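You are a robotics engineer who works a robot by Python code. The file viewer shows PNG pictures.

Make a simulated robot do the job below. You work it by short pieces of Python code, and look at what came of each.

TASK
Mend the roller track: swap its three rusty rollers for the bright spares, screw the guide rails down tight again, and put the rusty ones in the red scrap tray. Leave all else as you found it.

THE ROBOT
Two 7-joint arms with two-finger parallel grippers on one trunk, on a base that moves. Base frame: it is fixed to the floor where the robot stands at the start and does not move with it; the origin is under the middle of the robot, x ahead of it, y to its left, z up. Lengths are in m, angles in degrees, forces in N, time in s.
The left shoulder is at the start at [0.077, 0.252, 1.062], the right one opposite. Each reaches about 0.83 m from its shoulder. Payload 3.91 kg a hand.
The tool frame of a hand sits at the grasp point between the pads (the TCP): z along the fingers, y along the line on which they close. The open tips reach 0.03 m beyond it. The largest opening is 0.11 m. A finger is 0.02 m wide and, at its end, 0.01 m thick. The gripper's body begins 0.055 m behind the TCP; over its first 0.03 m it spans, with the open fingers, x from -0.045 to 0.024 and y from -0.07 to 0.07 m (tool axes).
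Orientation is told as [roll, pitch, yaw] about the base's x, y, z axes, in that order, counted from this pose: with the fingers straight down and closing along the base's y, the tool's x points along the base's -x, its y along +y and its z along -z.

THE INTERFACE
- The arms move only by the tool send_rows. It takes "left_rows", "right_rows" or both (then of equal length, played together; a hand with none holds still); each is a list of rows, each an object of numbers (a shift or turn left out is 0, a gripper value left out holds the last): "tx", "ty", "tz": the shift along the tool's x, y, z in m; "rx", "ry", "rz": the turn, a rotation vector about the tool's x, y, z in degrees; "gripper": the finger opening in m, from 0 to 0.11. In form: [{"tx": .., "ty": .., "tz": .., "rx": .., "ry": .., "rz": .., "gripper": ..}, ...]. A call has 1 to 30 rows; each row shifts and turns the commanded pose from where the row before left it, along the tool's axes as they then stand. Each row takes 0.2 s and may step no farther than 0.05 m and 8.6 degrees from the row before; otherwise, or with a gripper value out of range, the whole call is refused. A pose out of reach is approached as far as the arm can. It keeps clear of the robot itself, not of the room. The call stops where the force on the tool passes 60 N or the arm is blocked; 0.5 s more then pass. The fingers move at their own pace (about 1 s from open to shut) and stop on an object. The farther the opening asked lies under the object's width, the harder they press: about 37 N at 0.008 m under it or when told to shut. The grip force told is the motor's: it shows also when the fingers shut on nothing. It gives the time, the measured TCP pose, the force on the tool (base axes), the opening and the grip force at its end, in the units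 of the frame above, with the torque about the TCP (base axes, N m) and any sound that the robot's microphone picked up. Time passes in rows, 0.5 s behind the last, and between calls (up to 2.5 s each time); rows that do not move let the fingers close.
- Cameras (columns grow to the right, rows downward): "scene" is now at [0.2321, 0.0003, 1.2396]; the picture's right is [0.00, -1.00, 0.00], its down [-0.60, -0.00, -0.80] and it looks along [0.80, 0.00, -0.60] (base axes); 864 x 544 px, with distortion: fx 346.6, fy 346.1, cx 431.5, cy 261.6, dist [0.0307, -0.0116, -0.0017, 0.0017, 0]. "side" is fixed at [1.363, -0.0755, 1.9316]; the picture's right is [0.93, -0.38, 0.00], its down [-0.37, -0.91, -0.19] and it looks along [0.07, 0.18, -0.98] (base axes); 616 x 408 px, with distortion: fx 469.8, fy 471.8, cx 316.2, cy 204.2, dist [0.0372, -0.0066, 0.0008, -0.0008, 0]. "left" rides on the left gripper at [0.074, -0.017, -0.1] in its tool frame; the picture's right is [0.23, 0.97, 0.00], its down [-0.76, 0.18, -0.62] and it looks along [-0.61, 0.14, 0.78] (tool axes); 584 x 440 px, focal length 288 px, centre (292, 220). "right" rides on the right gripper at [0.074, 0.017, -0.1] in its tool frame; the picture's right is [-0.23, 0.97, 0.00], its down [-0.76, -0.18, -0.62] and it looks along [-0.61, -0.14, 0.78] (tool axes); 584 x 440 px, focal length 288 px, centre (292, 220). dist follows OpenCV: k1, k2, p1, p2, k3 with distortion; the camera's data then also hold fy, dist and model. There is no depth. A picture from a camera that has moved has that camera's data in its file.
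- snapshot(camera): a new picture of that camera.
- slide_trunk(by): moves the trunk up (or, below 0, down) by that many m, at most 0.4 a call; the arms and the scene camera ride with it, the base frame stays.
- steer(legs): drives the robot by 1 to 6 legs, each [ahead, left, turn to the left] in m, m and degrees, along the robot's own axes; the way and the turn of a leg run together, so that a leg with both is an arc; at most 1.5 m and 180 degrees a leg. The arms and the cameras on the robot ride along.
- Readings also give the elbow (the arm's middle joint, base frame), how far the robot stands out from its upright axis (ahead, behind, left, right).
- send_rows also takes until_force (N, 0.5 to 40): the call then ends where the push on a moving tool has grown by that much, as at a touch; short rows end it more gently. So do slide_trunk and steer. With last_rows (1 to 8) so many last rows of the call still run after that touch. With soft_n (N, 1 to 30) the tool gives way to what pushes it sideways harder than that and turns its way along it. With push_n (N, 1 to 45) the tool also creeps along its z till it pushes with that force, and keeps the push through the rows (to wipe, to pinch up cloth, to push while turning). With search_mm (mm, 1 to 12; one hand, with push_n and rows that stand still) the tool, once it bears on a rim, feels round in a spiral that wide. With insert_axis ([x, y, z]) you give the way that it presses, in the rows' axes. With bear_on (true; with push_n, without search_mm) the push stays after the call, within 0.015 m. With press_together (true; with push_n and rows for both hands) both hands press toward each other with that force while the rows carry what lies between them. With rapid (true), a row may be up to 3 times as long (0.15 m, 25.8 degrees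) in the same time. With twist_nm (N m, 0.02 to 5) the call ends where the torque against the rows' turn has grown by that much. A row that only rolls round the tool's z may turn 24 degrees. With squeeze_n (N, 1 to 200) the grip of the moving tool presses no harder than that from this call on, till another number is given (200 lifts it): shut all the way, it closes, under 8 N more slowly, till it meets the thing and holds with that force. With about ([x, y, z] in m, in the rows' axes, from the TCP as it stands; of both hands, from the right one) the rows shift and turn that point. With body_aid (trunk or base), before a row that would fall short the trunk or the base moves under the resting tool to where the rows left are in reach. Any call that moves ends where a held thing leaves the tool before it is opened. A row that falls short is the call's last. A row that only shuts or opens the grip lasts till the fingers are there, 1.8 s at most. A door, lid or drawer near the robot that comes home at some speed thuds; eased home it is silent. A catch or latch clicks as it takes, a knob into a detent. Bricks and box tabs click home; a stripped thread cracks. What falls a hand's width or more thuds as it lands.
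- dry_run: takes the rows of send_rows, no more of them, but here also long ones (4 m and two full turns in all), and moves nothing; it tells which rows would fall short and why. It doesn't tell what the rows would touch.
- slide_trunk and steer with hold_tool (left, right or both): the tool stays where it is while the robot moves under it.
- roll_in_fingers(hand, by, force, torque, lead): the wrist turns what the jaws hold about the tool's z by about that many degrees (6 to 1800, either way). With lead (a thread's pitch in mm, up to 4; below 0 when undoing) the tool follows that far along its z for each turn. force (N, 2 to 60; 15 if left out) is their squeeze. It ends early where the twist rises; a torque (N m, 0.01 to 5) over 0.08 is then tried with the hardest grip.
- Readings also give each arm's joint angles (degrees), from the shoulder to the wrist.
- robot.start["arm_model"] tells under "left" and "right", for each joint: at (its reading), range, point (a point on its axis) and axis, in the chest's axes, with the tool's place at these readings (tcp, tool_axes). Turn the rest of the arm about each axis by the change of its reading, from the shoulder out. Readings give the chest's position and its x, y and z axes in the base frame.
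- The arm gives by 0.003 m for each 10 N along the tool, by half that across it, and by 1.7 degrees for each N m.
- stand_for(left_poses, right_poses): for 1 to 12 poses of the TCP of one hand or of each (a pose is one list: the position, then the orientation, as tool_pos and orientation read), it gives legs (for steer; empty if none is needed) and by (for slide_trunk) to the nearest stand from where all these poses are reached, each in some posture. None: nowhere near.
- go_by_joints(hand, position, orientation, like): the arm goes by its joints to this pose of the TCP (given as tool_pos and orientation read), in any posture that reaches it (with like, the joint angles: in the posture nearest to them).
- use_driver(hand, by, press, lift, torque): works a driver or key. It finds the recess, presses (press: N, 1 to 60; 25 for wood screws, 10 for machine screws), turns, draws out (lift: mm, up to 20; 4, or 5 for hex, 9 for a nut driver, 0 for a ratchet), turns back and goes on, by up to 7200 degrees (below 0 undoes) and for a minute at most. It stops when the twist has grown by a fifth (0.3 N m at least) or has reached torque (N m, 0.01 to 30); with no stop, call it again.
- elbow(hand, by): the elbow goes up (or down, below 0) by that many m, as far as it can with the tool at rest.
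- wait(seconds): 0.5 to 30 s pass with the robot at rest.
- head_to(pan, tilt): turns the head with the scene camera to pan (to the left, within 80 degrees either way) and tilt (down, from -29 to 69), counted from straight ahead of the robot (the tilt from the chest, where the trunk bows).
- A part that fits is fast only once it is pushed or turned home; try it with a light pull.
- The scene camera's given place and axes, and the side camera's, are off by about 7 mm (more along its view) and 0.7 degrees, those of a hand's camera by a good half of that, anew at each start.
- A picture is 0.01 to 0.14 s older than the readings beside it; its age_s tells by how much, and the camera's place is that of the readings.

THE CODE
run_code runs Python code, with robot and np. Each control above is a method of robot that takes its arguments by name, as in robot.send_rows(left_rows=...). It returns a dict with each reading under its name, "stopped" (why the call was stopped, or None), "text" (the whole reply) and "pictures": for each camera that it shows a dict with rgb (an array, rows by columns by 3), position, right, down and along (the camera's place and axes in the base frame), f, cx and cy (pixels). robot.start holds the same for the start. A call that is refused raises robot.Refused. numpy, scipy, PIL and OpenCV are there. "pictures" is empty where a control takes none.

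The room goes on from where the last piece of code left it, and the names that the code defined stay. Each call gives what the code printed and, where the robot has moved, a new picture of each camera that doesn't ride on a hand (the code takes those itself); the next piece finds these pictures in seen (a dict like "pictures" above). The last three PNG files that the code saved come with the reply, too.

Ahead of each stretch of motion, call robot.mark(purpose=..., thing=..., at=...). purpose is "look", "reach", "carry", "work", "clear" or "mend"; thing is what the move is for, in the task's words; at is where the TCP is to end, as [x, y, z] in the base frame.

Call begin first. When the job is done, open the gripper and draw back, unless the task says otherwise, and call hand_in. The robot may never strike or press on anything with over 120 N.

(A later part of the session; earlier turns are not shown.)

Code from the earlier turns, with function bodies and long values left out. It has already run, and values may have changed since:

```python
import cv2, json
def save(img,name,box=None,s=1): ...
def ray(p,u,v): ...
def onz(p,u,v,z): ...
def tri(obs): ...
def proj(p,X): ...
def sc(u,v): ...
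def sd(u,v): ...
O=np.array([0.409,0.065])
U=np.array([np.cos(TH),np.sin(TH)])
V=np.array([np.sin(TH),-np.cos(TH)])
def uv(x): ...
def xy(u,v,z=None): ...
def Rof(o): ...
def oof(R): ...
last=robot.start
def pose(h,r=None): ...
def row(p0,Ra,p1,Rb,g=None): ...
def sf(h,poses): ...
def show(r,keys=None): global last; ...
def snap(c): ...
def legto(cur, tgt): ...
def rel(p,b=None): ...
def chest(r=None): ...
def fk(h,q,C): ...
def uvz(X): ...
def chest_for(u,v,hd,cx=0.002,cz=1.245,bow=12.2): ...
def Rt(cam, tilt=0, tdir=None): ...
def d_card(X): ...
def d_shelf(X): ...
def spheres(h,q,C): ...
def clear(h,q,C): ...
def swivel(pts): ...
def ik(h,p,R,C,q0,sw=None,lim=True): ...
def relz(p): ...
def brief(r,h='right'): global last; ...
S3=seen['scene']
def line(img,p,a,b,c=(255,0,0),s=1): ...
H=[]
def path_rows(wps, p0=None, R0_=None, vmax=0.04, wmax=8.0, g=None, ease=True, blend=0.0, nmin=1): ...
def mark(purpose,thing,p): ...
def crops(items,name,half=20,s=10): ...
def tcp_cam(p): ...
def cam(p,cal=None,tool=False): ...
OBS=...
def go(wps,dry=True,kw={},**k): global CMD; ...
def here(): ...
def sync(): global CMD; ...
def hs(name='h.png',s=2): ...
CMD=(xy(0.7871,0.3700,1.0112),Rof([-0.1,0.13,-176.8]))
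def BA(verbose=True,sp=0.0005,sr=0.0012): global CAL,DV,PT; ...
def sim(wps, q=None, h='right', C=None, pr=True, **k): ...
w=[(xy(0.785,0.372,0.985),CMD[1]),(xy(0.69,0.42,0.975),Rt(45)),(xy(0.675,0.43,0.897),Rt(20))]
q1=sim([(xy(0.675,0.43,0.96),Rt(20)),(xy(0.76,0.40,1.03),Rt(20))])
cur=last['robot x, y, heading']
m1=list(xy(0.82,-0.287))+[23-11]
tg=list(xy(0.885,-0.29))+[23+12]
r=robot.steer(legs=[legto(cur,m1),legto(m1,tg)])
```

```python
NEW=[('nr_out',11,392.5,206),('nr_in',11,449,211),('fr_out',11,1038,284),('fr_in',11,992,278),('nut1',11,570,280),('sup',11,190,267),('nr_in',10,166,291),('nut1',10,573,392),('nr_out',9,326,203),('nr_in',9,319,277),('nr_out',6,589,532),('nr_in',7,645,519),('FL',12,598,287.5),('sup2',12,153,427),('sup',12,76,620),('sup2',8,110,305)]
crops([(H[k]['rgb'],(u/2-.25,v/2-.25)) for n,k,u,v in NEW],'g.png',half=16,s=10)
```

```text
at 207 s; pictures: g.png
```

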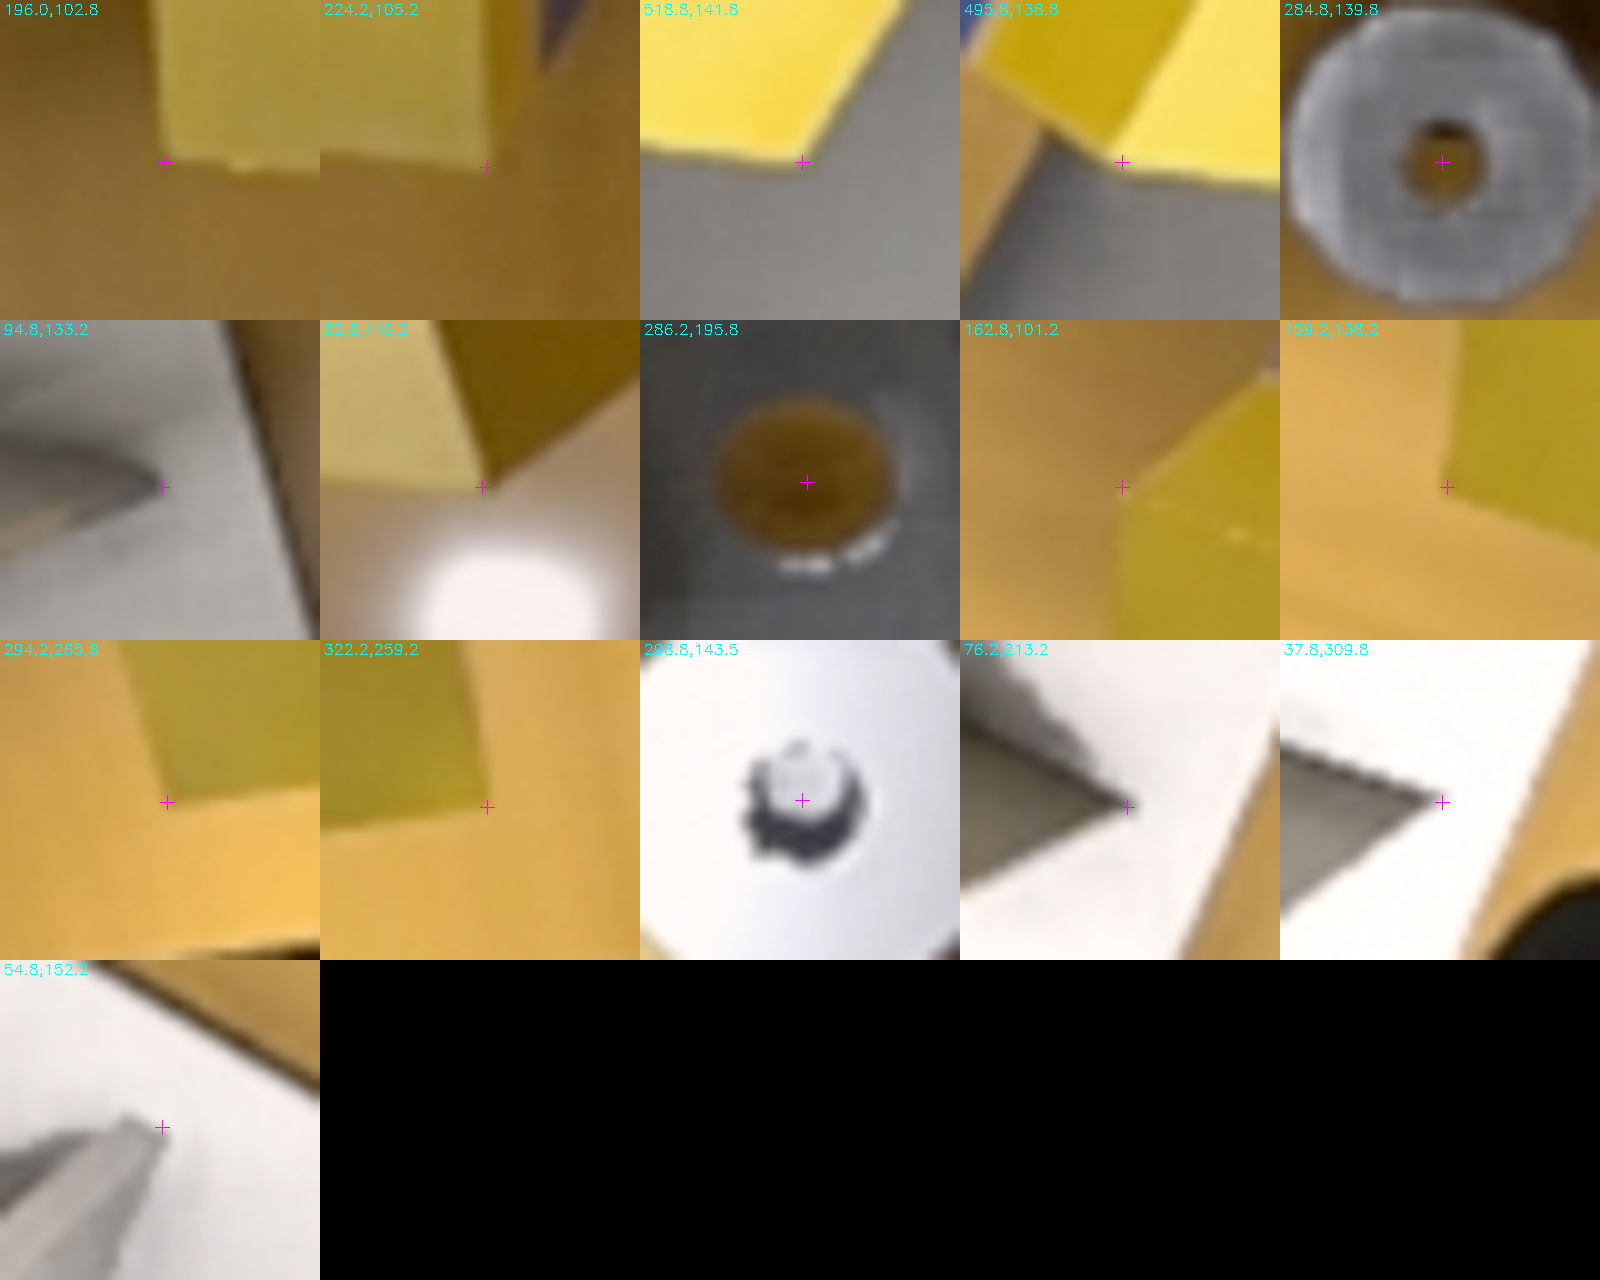

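```python
ADD=[('nr_out',11,196.3,102.4),('nr_in',11,224.4,105.6),('fr_out',11,518.8,142.1),('fr_in',11,494.3,138.9),('nut1',11,285.1,139.3),('nr_in',10,83.3,145.4),('nut1',10,286.1,195.6),('nr_out',9,162.8,101.7),('nr_in',9,159.1,138.6),('nr_out',6,294.4,266.1),('nr_in',7,322.5,259.0),('sup2',12,76.8,213.4),('sup2',8,55.5,153.2)]
OBS['sup2']=[(2,70.3,65.0),(3,20.9,109.3)];OBS.pop('sup')
for n,k,u,v in ADD: OBS.setdefault(n,[]).append((k,u,v))
s=BA(sp=0.0006)
FLp=onz(cam(H[12]),299.1,143.5,PT['NL'][2]);print('FL',uvz(FLp))
for u,v in[(699,88),(746,137),(1067,459),(1025,415)]: print(uv(onz(cam(H[12]),u/2-.25,v/2-.25,PT['nr_in'][2])))
```

```text
cal [-1.3746  2.5732  3.1971] [ 0.2197  0.1455 -0.3391] sd [0.505  0.3648 0.9063] [0.1216 0.1261 0.1119] finger [0.001  0.0096 0.0298] chi2 24.694692021529555 dof 52
NL [0.7865 0.3723 0.9377] [0.6 0.3 1.4]
NR [0.786  0.6009 0.9372] [0.9 6.6 7.5]
nr_in [0.7184 0.3822 0.9197] [0.4 0.3 1. ]
nr_out [0.7182 0.3626 0.9198] [0.5 0.3 1. ]
fr_out [0.7169 0.6141 0.9171] [0.7 3.8 4.1]
fr_in [0.718  0.5911 0.9196] [0.7 3.6 4.2]
sup2 [0.9052 0.2393 0.8534] [0.5 0.8 1.4]
nut1 [0.6769 0.4307 0.8686] [1.5 0.9 2.8]
{0: [-0.1, -0.3, 0.1], 1: [0.5, 0.4, -0.1], 2: [-0.2, 0.3, -0.1], 3: [-0.5, -0.4, 0.1], 6: [0.0, 0.1, -0.0], 7: [-0.4, -0.7, 0.7], 8: [0.1, 0.1, 0.1], 9: [0.4, 0.3, -0.2], 10: [-0.2, -0.5, -0.4], 11: [0.3, 0.7, -0.1], 12: [0.1, 0.0, -0.1]}
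FL [[1.1701 0.3731 0.9377]]
[1.2367 0.3612]
[1.2364 0.3838]
[1.2364 0.6136]
[1.2369 0.5714]
at 207 s; pictures: none, as the robot has not moved
```

```python
sync()
w=[(xy(1.170,0.373,0.985),Rt(-5)),(xy(1.170,0.373,0.954),Rt(-25))]
sim(w)
mark('reach','second nut of the guide rail',w[-1][0])
r=go(w,blend=0.5,vmax=0.03);p=hs()
crops([(H[k]['rgb'],(285.5,194.3)) for k in (6,len(H)-1)],'g.png',half=45,s=7)
```

```text
synced [1.1735 0.36   1.0381] [   0.23    0.35 -106.22]
  sim [1.17  0.373 0.985] [ 12. 126. -69.  96. -29.  35. -36.] sw -16 clr [0.154 0.142 0.19 ] worst [0.154 0.142 0.19 ] margin 17
  sim [1.17  0.373 0.954] [  5. 123. -67.  94. -23.  31. -20.] sw -12 clr [0.145 0.137 0.185] worst [0.145 0.137 0.185] margin 17
t 209.9 stop None | uvz [1.1711 0.3713 0.9554] o [-0.1, -0.1, 177.9] F [0.5, -0.2, -0.3] M [-0.01, 0.01, 0.02] w 0.0455 0.0
   q [  5.3 122.6 -67.3  94.3 -23.7  31.1 -19.4] sw -12 clr [0.145 0.135 0.187]
   >> right joints allow a turn about the tool's z of: [260.0, -180.0]
   >> stops so far: 1
H 13 [1.1715 0.3712 0.953 ] [ -0.     0.   177.88]
at 210 s; pictures: scene, side, h.png, g.png
```

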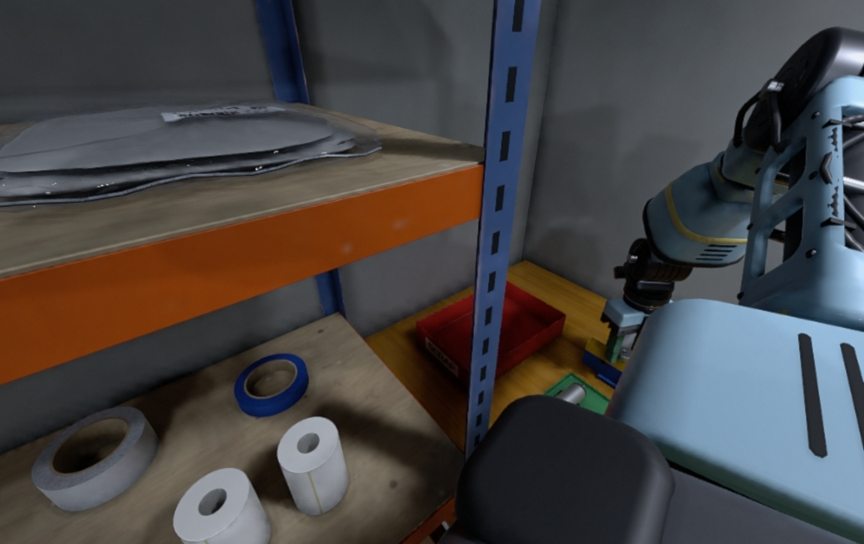

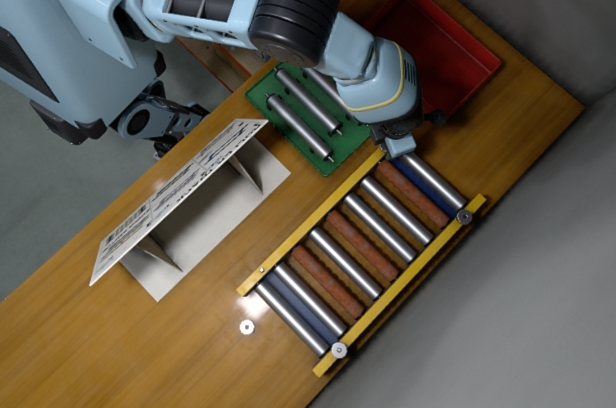

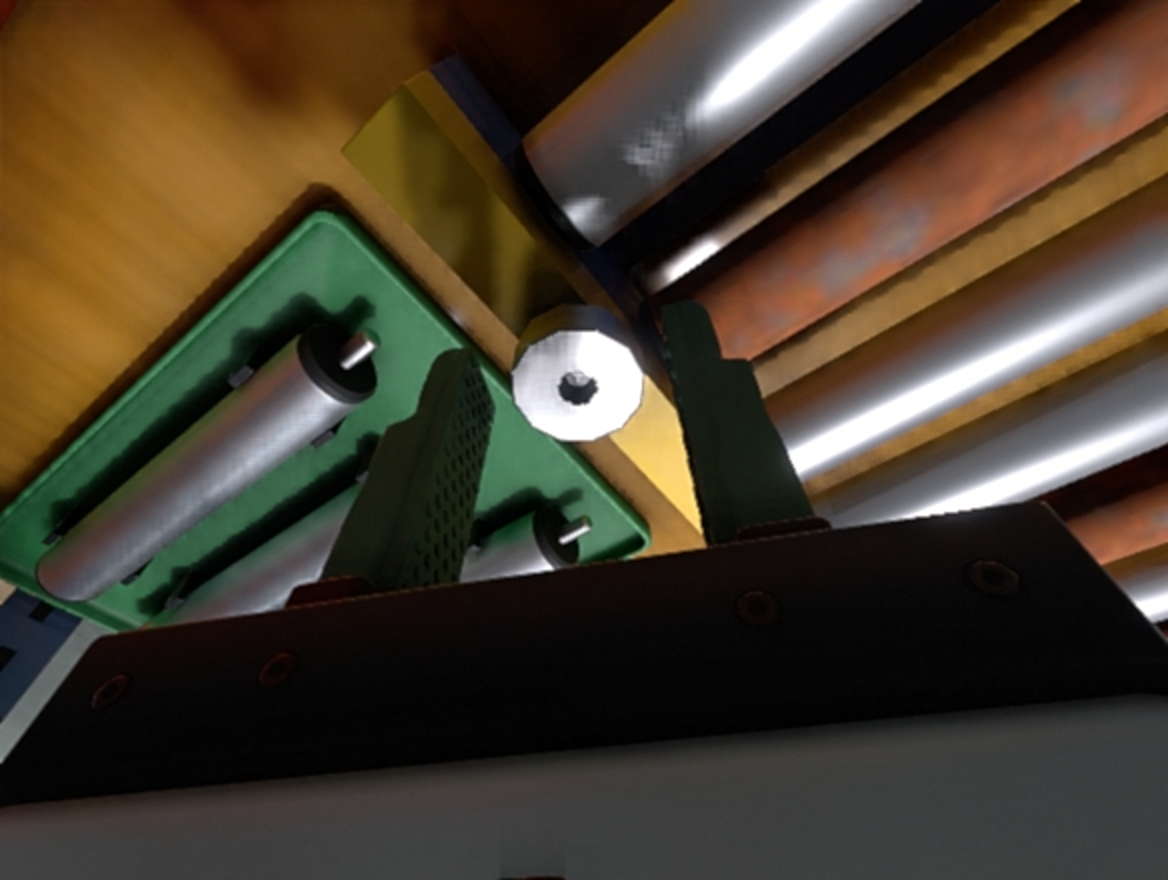

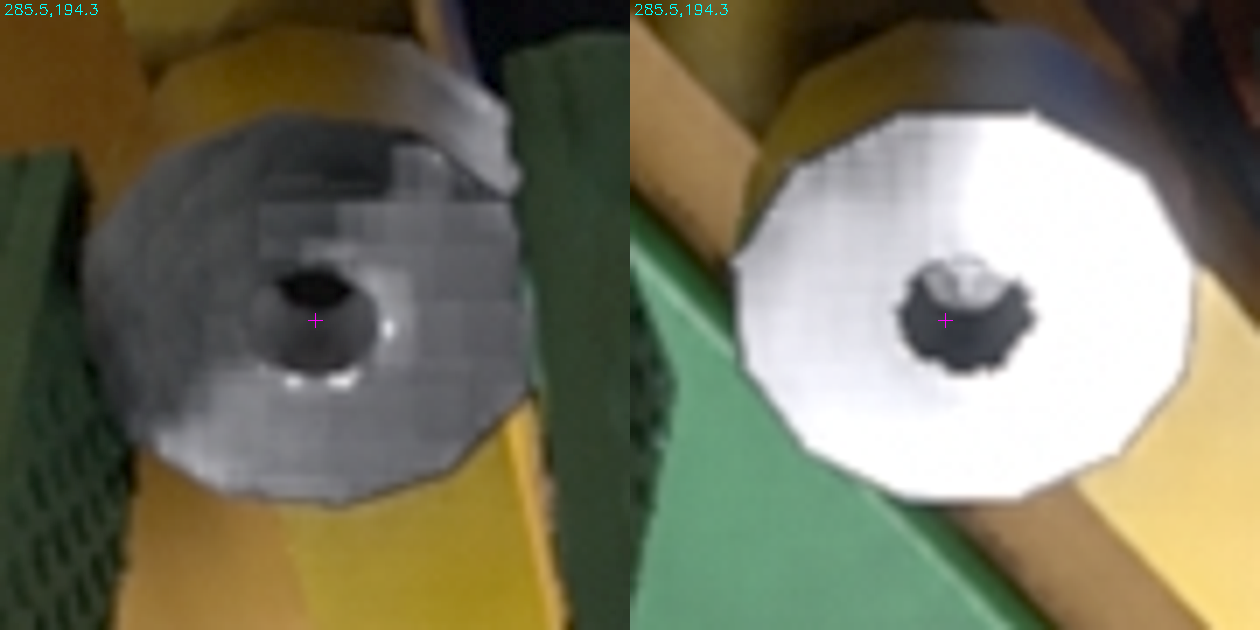

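```python
mark('work','second nut of the guide rail',xy(1.170,0.373,0.962))
r=robot.send_rows(right_rows=[dict(ty=0.0014,gripper=0.036),dict(gripper=0.0)]);brief(r)
r=robot.roll_in_fingers(hand='right',by=-1800,force=15,lead=-1.25,torque=0.5);brief(r);p=hs()
```

```text
t 210.6 stop None | uvz [1.1708 0.3727 0.9543] o [-0.1, -0.1, 177.9] F [-2.1, 1.1, 0.2] M [-0.07, 0.03, -0.01] w 0.0299 37.6
   q [  5.4 122.5 -67.5  94.  -23.6  31.4 -19.7] sw -12 clr [0.145 0.135 0.186]
   >> right joints allow a turn about the tool's z of: [260.0, -180.0]
   >> stops so far: 1
t 272.2 stop None | uvz [1.1725 0.3719 0.957 ] o [0.2, -0.7, -22.1] F [0.1, 0.6, 0.4] M [-0.01, 0.01, 0.01] w 0.0471 0.1
   q [  44.6  117.5  -81.6   94.6  -62.2   45.4 -154.5] sw -40 clr [0.122 0.145 0.194]
   >> stops so far: 1
   >> fingers rolled: -880.0
   >> strokes: 6
H 14 [1.1717 0.374  0.9559] [  0.33  -0.56 -22.22]
at 272 s; pictures: scene, side, h.png
```

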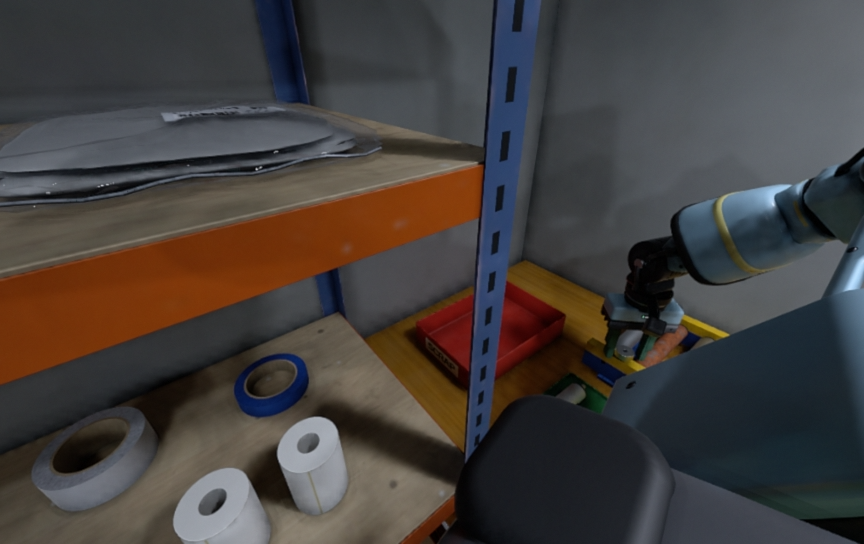

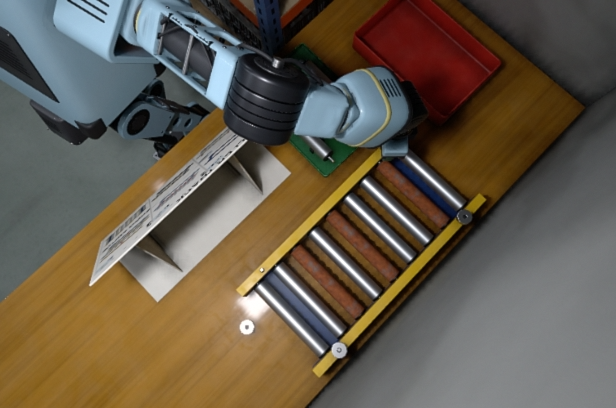

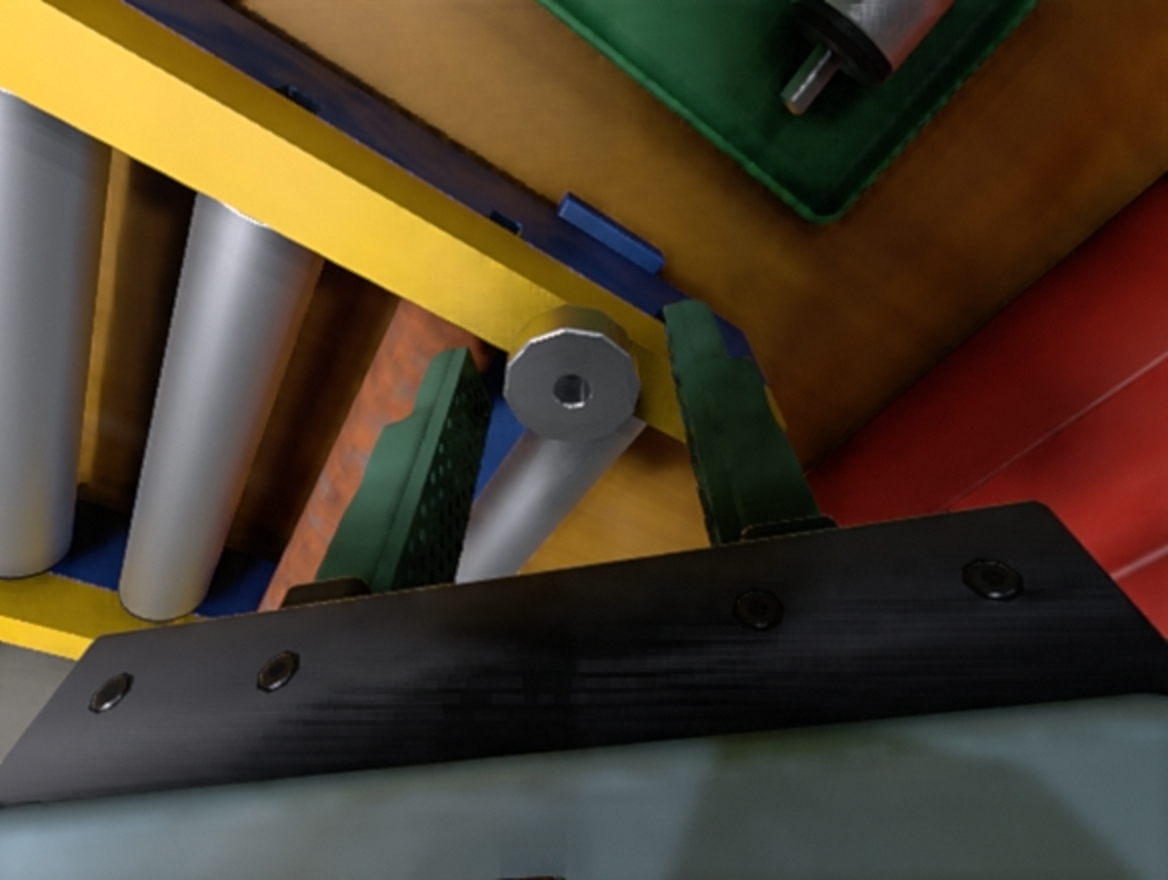

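```python
r=robot.send_rows(right_rows=[dict(rz=20)]*8);brief(r)
r=robot.roll_in_fingers(hand='right',by=-1200,force=15,lead=-1.25);brief(r);p=hs()
```

```text
t 274.2 stop None | uvz [1.1725 0.3722 0.9575] o [-0.1, 0.6, 177.7] F [0.2, 0.4, 0.7] M [0.0, -0.02, 0.04] w 0.0471 0.1
   q [  9.4 122.3 -69.   94.6 -28.   31.6 -16.4] sw -15 clr [0.143 0.138 0.186]
   >> right joints allow a turn about the tool's z of: [260.0, -180.0]
   >> stops so far: 1
t 338.2 stop None | uvz [1.1707 0.3722 0.9606] o [0.7, 0.1, -21.9] F [-0.7, -0.7, 0.3] M [-0.01, 0.0, 0.0] w 0.0484 0.0
   q [  46.   117.6  -81.9   94.3  -62.    47.  -155.2] sw -42 clr [0.123 0.145 0.194]
   >> stops so far: 1
   >> fingers rolled: -880.0
   >> strokes: 6
H 15 [1.1708 0.3727 0.9581] [  0.62   0.19 -21.92]
at 338 s; pictures: scene, side, h.png
```

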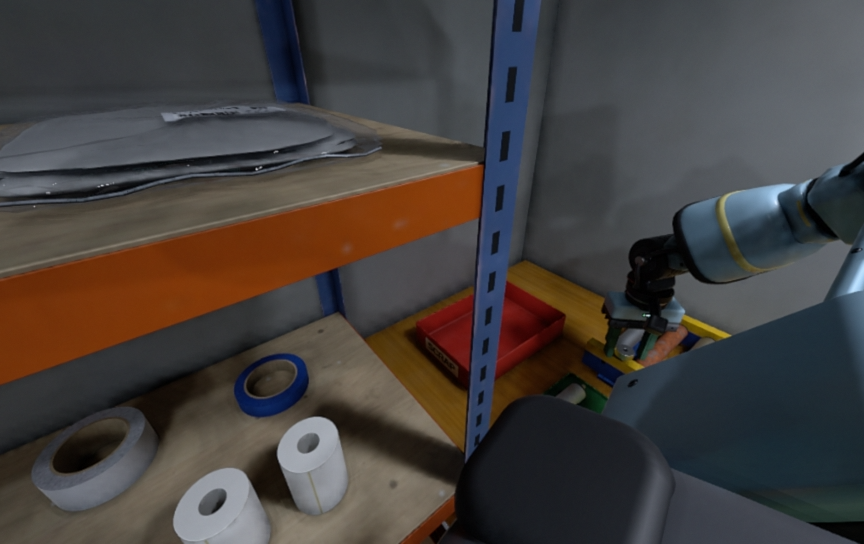

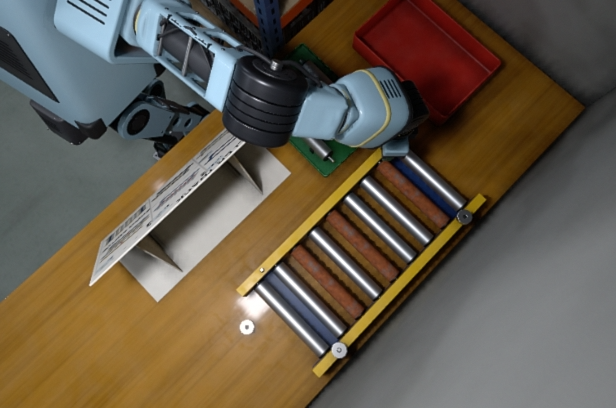

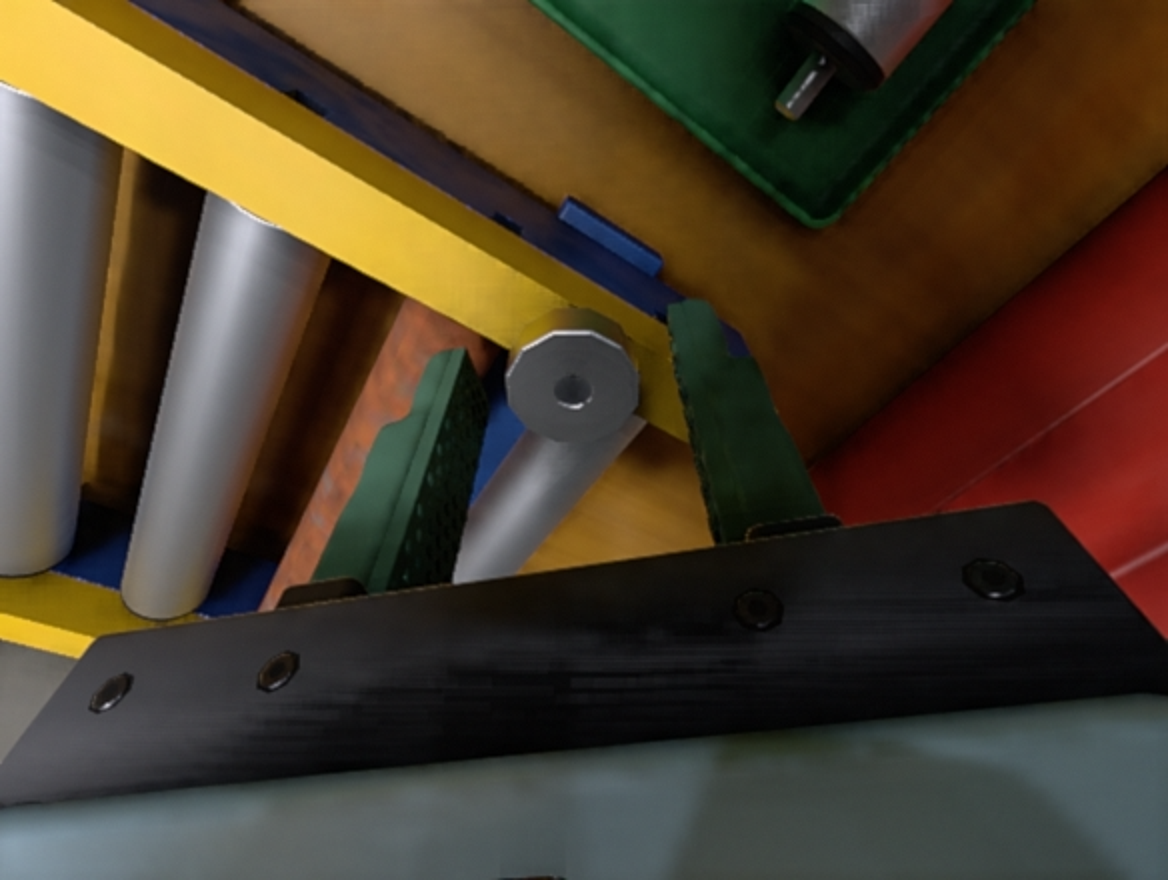

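```python
r=robot.send_rows(right_rows=[dict(rz=20)]*8)
r=robot.roll_in_fingers(hand='right',by=-600,force=15,lead=-1.25);brief(r);p=hs()
```

```text
t 376.6 stop it has come off its thread and is still held | uvz [1.1705 0.3729 0.9654] o [-0.4, 0.3, -153.1] F [-0.4, 1.0, -1.3] M [0.0, 0.0, -0.03] w 0.0316 14.0
   q [ 18.9 121.5 -71.7  94.5 -38.4  36.3 -38.4] sw -22 clr [0.142 0.144 0.188]
   >> stops so far: 1
   >> fingers rolled: -270.0
   >> strokes: 5
   >> stopped: it has come off its thread and is still held
H 16 [1.1698 0.3733 0.9648] [  -0.37    0.37 -153.13]
at 377 s; pictures: scene, side, h.png
```

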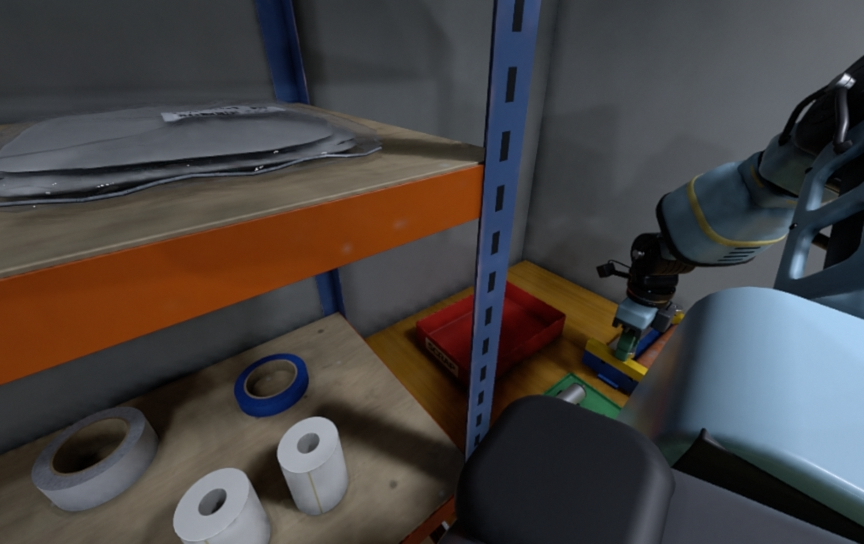

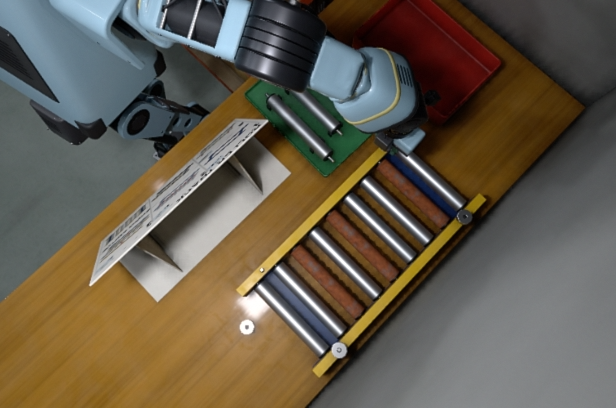

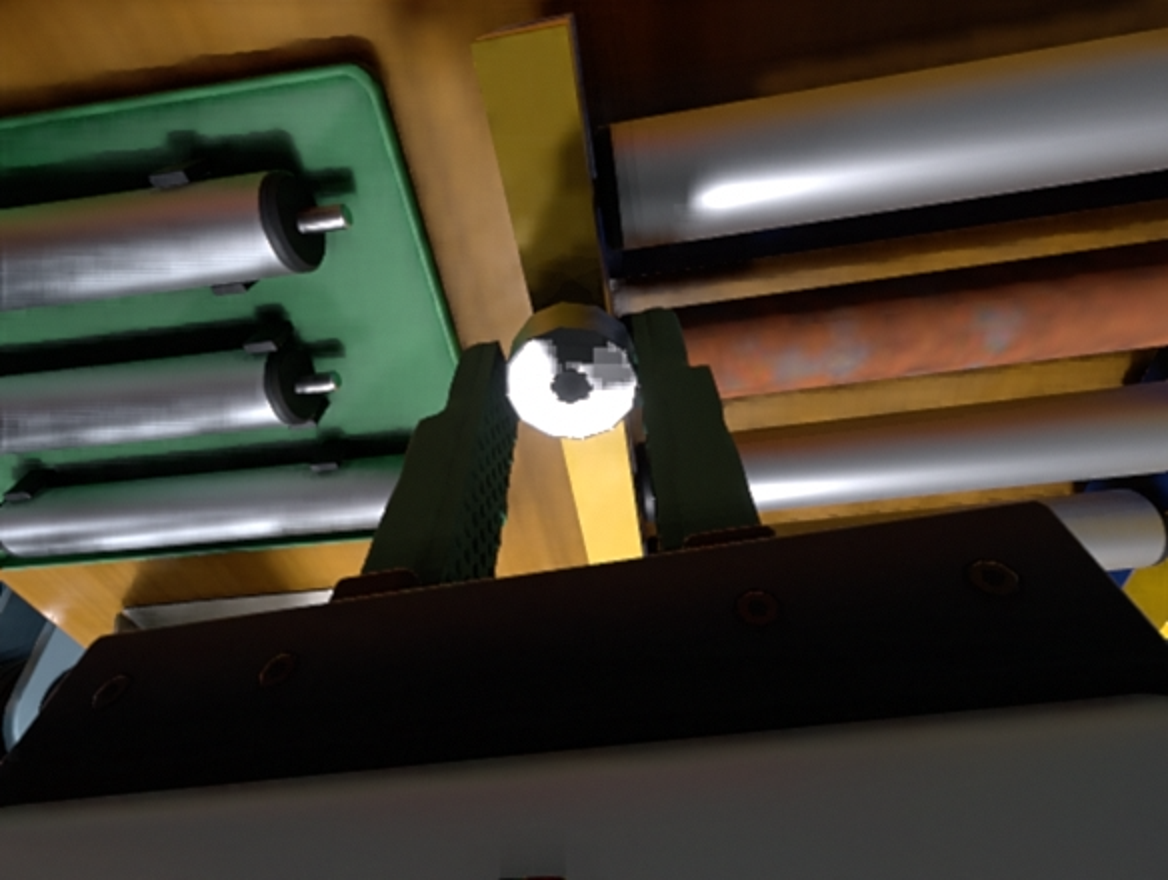

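```python
def ortho(c,u0,u1,v0,v1,z,res=0.0004,grid=0.02,gamma=0.7):
    us=np.arange(u0,u1,res);vs=np.arange(v1,v0,-res)   # wall at the top, +U to the LEFT as the robot sees it is avoided: +U right, mirrored
    uu,vv=np.meshgrid(us,vs);X=np.stack([O[0]+uu*U[0]+vv*V[0],O[1]+uu*U[1]+vv*V[1],np.full_like(uu,z)],-1).reshape(-1,3)
    m=proj(c,X).reshape(len(vs),len(us),2).astype(np.float32)
    bad=(((X-c['position'])@c['along'])<0.01).reshape(uu.shape);m[bad]=-5
    a=cv2.remap(np.asarray(c['rgb']).astype(np.uint8),m[...,0],m[...,1],cv2.INTER_CUBIC)
    a=(255*(a/255.)**gamma).astype(np.uint8).copy();b=a.copy()
    for u in np.arange(np.ceil(u0/grid)*grid,u1,grid):
        x=int(round((u-u0)/res));cv2.line(b,(x,0),(x,a.shape[0]),(0,255,255),1);cv2.putText(a,f'{u:.2f}',(x+1,10),0,.36,(255,255,255),1);cv2.putText(b,f'{u:.2f}',(x+1,10),0,.36,(255,255,255),1)
    for v in np.arange(np.ceil(v0/grid)*grid,v1,grid):
        y=int(round((v1-v)/res));cv2.line(b,(0,y),(a.shape[1],y),(0,255,255),1);cv2.putText(a,f'{v:.2f}',(0,y-1),0,.36,(255,255,255),1);cv2.putText(b,f'{v:.2f}',(0,y-1),0,.36,(255,255,255),1)
    return cv2.addWeighted(a,.7,b,.3,0)
def P2(k,u,v): return (cam(H[k]),u/2-.25,v/2-.25)
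def T(*o):
    x,e=tri([P2(*a) for a in o]);return uvz(x)[0],e
print('s3 pin tip',T((12,492,56),(13,371,343),(14,793,105),(16,348,217)))
print('s2 pin tip',T((12,353,137),(16,336,381)))
print('s1 pin tip',T((12,364,293),(13,588,523)))
print('green corner',T((12,584,3),(13,322,211),(14,824,220),(16,362,68)))
print('rail end in',T((12,746,137),(13,405,82),(16,569,23)))
print('rail end out',T((12,699,88),(13,341,152),(16,472,42)))
for z in(0.85,0.90): print('red edge',z,[uv(onz(*P2(14,u,v),z)) for u,v in[(810,470),(1166,172)]])
print('red corners',[tri([(S3,120+a/5-.4,220+b/5-.4),sd(*c)])[0] for (a,b),c in[((420,498),(886,82)),((803,192),(1112,292)),((545,155),(1252,158))]])
print([uvz(tri([(S3,120+a/5-.4,220+b/5-.4),sd(*c)])[0]) for (a,b),c in[((420,498),(886,82)),((803,192),(1112,292)),((545,155),(1252,158)),((452,583),(884,118)),((826,270),(1100,312)),((880,236),(1006,310))]])
save(ortho(cam(H[16]),1.04,1.25,0.2,0.62,0.895,res=0.0004),'o1.png')
save(ortho(cam(H[11]),0.68,0.80,0.34,0.64,0.895,res=0.0003),'o2.png')
```

```text
s3 pin tip (array([1.197 , 0.3016, 0.873 ]), [0.0007, 0.0005, 0.0004, 0.0011])
s2 pin tip (array([1.1365, 0.2706, 0.8692]), [0.0003, 0.0003])
s1 pin tip (array([1.0763, 0.3036, 0.8701]), [0.0008, 0.0008])
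green corner (array([1.2334, 0.3192, 0.8624]), [0.0031, 0.0019, 0.0001, 0.0013])
rail end in (array([1.2375, 0.3834, 0.9211]), [0.0012, 0.0007, 0.0005])
rail end out (array([1.2376, 0.3621, 0.9167]), [0.0009, 0.0008, 0.0007])
red edge 0.85 [array([1.3216, 0.4058]), array([1.3238, 0.2494])]
red edge 0.9 [array([1.2751, 0.3817]), array([1.2767, 0.2639])]
red corners [array([1.6899, 0.4757, 0.8983]), array([1.8016, 0.2018, 0.9072]), array([1.9835, 0.2754, 0.9012])]
[array([[1.3395, 0.1224, 0.8983]]), array([[1.3354, 0.4182, 0.9072]]), array([[1.5315, 0.4215, 0.9012]]), array([[1.3413, 0.1254, 0.8405]]), array([[1.3378, 0.4205, 0.849 ]]), array([[1.2444, 0.3643, 0.9223]])]
at 377 s; pictures: o1.png, o2.png
```

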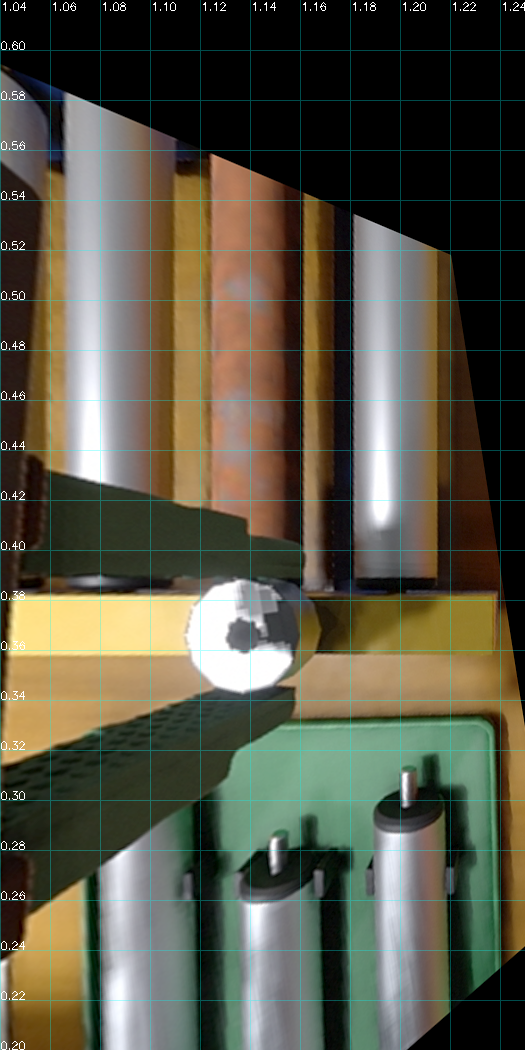

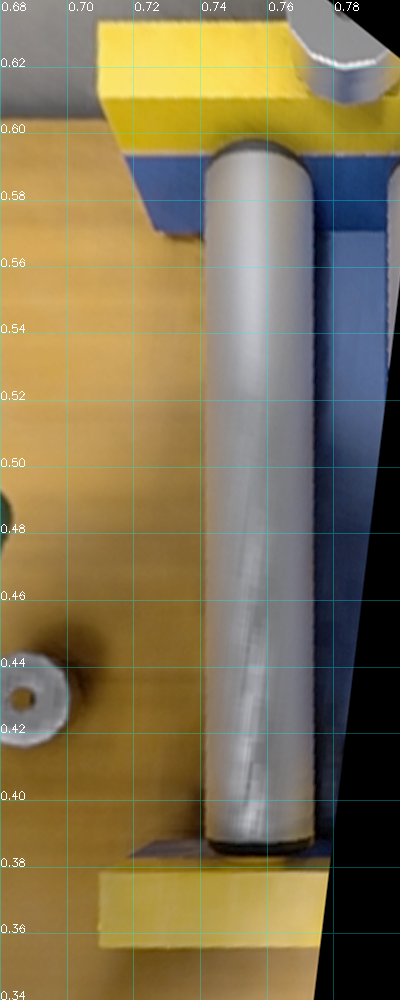

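```python
sync();FLstud=CMD[0].copy()
w=[(xy(1.170,0.373,0.985),Rt(4)),(xy(1.236,0.438,0.975),Rt(0)),(xy(1.240,0.443,0.893),Rt(0))]
sim(w)
mark('carry','second nut of the guide rail',xy(1.24,0.443,0.883))
r=go(w,blend=0.4)
r=robot.send_rows(right_rows=[dict(tz=0.003)]*6,until_force=2.5);brief(r);p=hs()
```

```text
synced [1.1698 0.3733 0.9648] [  -0.37    0.37 -153.13]
  sim [1.17  0.373 0.985] [ 19. 124. -71.  96. -38.  38. -39.] sw -22 clr [0.15  0.145 0.188] worst [0.145 0.145 0.188] margin 23
  sim [1.236 0.438 0.975] [ 13. 110. -57.  68. -40.  53. -38.] sw -31 clr [0.124 0.138 0.124] worst [0.124 0.138 0.124] margin 23
  sim [1.24  0.443 0.893] [  8.  97. -50.  59. -48.  52. -37.] sw -38 clr [0.072 0.137 0.119] worst [0.072 0.137 0.119] margin 23
t 378.2 stop None | uvz [1.2411 0.4409 0.8953] o [0.1, -0.1, -157.0] F [0.8, 0.2, 0.1] M [-0.01, 0.0, -0.01] w 0.0308 35.6
   q [  8.   97.3 -48.7  59.2 -49.2  52.  -35.7] sw -38 clr [0.072 0.137 0.121]
   >> right joints allow a turn about the tool's z of: [250.0, -130.0]
   >> stops so far: 1
t 379.8 stop stopped in row 6 (right hand): the force on the tool changed by as much as was asked; the commanded pose now lies on the row's line, as far along as the tool got | uvz [1.2422 0.4421 0.8845] o [0.0, -0.2, -157.0] F [0.4, 0.1, -0.3] M [0.01, -0.02, 0.05] w 0.0308 35.3
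   q [  7.9  95.2 -47.3  57.5 -51.3  52.4 -35.6] sw -40 clr [0.063 0.137 0.12 ]
   >> right joints allow a turn about the tool's z of: [250.0, -130.0]
   >> stops so far: 1
   >> stopped in row 6 (right hand): the force on the tool changed by as much as was asked; the commanded pose now lies on the row's line, as far along as the tool got
H 17 [1.2414 0.4421 0.8834] [   0.09   -0.04 -157.04]
at 380 s; pictures: scene, side, h.png
```

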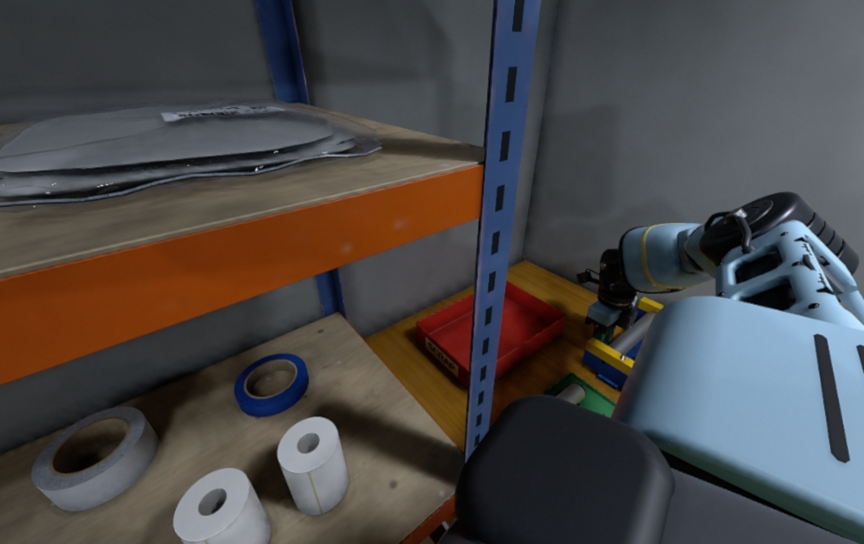

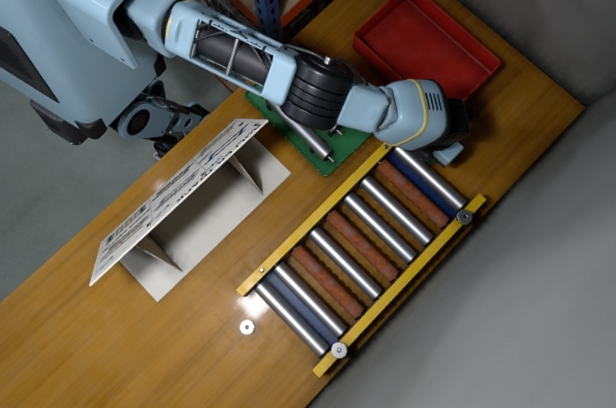

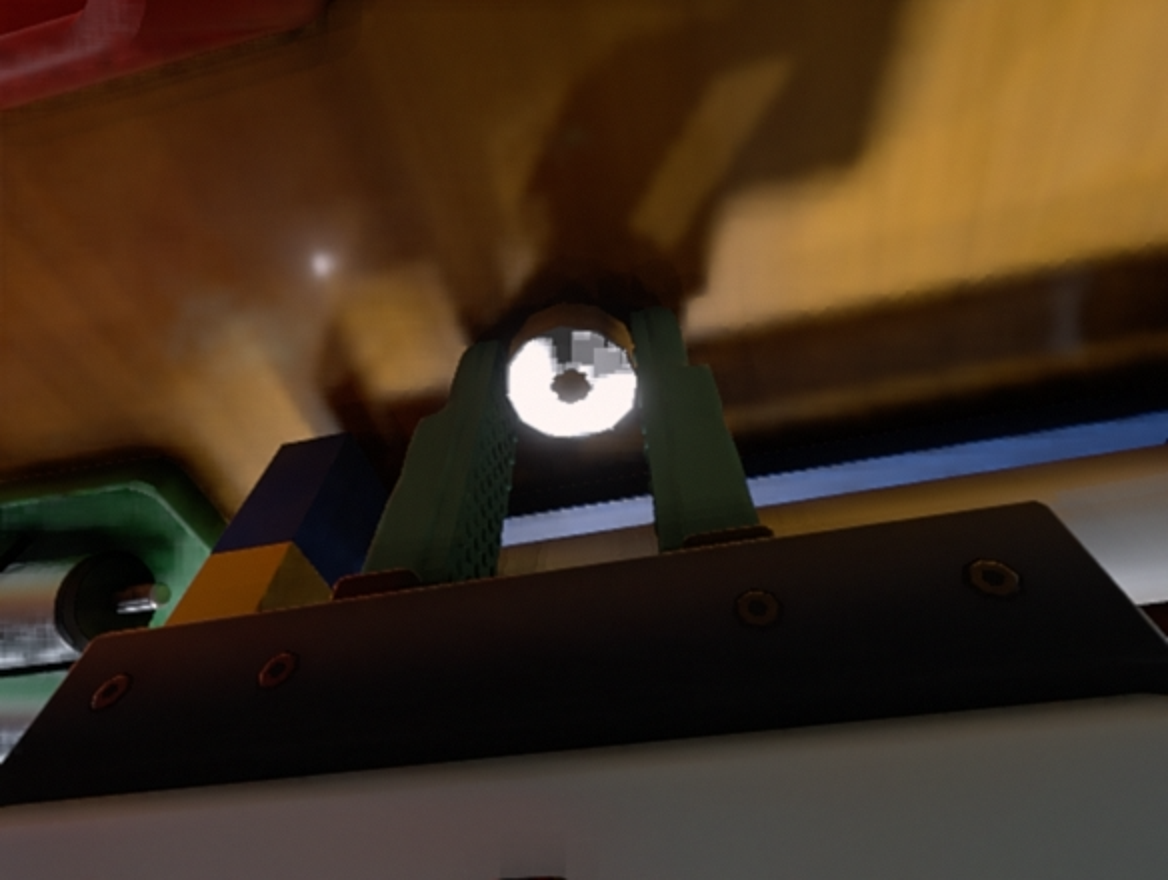

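```python
NUT2=(H[17]['tcp'].copy(),H[17]['R'].copy())
sync()
w=[(xy(1.241,0.442,0.965),Rt(0)),(xy(1.15,0.385,0.99),Rt(0))]
w2=[(xy(0.978,0.3726,0.985),Rt(0))]
sim(w+w2+[(xy(0.978,0.3726,0.94),Rt(0))])
mark('clear','second nut of the guide rail',w[0][0])
robot.send_rows(right_rows=[dict(gripper=0.046)])
mark('reach','guide rail',xy(0.978,0.3726,0.94))
r=go(w,blend=0.5);p=hs('h0.png')
r=go(w2,g=0.036);p=hs()
```

```text
synced [1.2414 0.4421 0.8834] [   0.09   -0.04 -157.04]
  sim [1.241 0.442 0.965] [ 11. 108. -54.  65. -41.  54. -38.] sw -33 clr [0.115 0.138 0.12 ] worst [0.073 0.137 0.12 ] margin 39
  sim [1.15  0.385 0.99 ] [ 21. 125. -76.  95. -34.  38. -40.] sw -20 clr [0.149 0.145 0.177] worst [0.073 0.137 0.12 ] margin 22
  sim [0.978 0.373 0.985] [  39.  137. -106.  108.  -34.   28.  -59.] sw -16 clr [0.1   0.145 0.189] worst [0.073 0.137 0.12 ] margin 10
  sim [0.978 0.373 0.94 ] [  41.  130. -110.  106.  -35.   23.  -58.] sw -13 clr [0.094 0.145 0.189] worst [0.073 0.137 0.12 ] margin 10
t 382.0 stop None | uvz [1.1484 0.3861 0.9901] o [0.1, -0.1, -157.0] F [0.4, 0.1, 0.0] M [0.04, -0.02, 0.0] w 0.046 0.1
   q [ 20.7 125.5 -75.7  95.2 -34.1  37.4 -40.3] sw -20 clr [0.149 0.145 0.176]
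   >> right joints allow a turn about the tool's z of: [280.0, -150.0]
   >> stops so far: 1
H 18 [1.147  0.3866 0.9881] [   0.16   -0.02 -157.12]
t 383.5 stop None | uvz [0.9774 0.3742 0.9861] o [-0.3, 0.3, -157.1] F [-0.8, 0.0, 0.3] M [-0.01, -0.03, 0.01] w 0.036 0.1
   q [  40.   136.7 -106.4  107.7  -33.6   28.8  -59.4] sw -16 clr [0.101 0.145 0.187]
   >> right joints allow a turn about the tool's z of: [310.0, -140.0]
   >> stops so far: 1
H 19 [0.9774 0.3743 0.9851] [  -0.3     0.44 -157.14]
at 384 s; pictures: scene, side, h0.png, h.png
```

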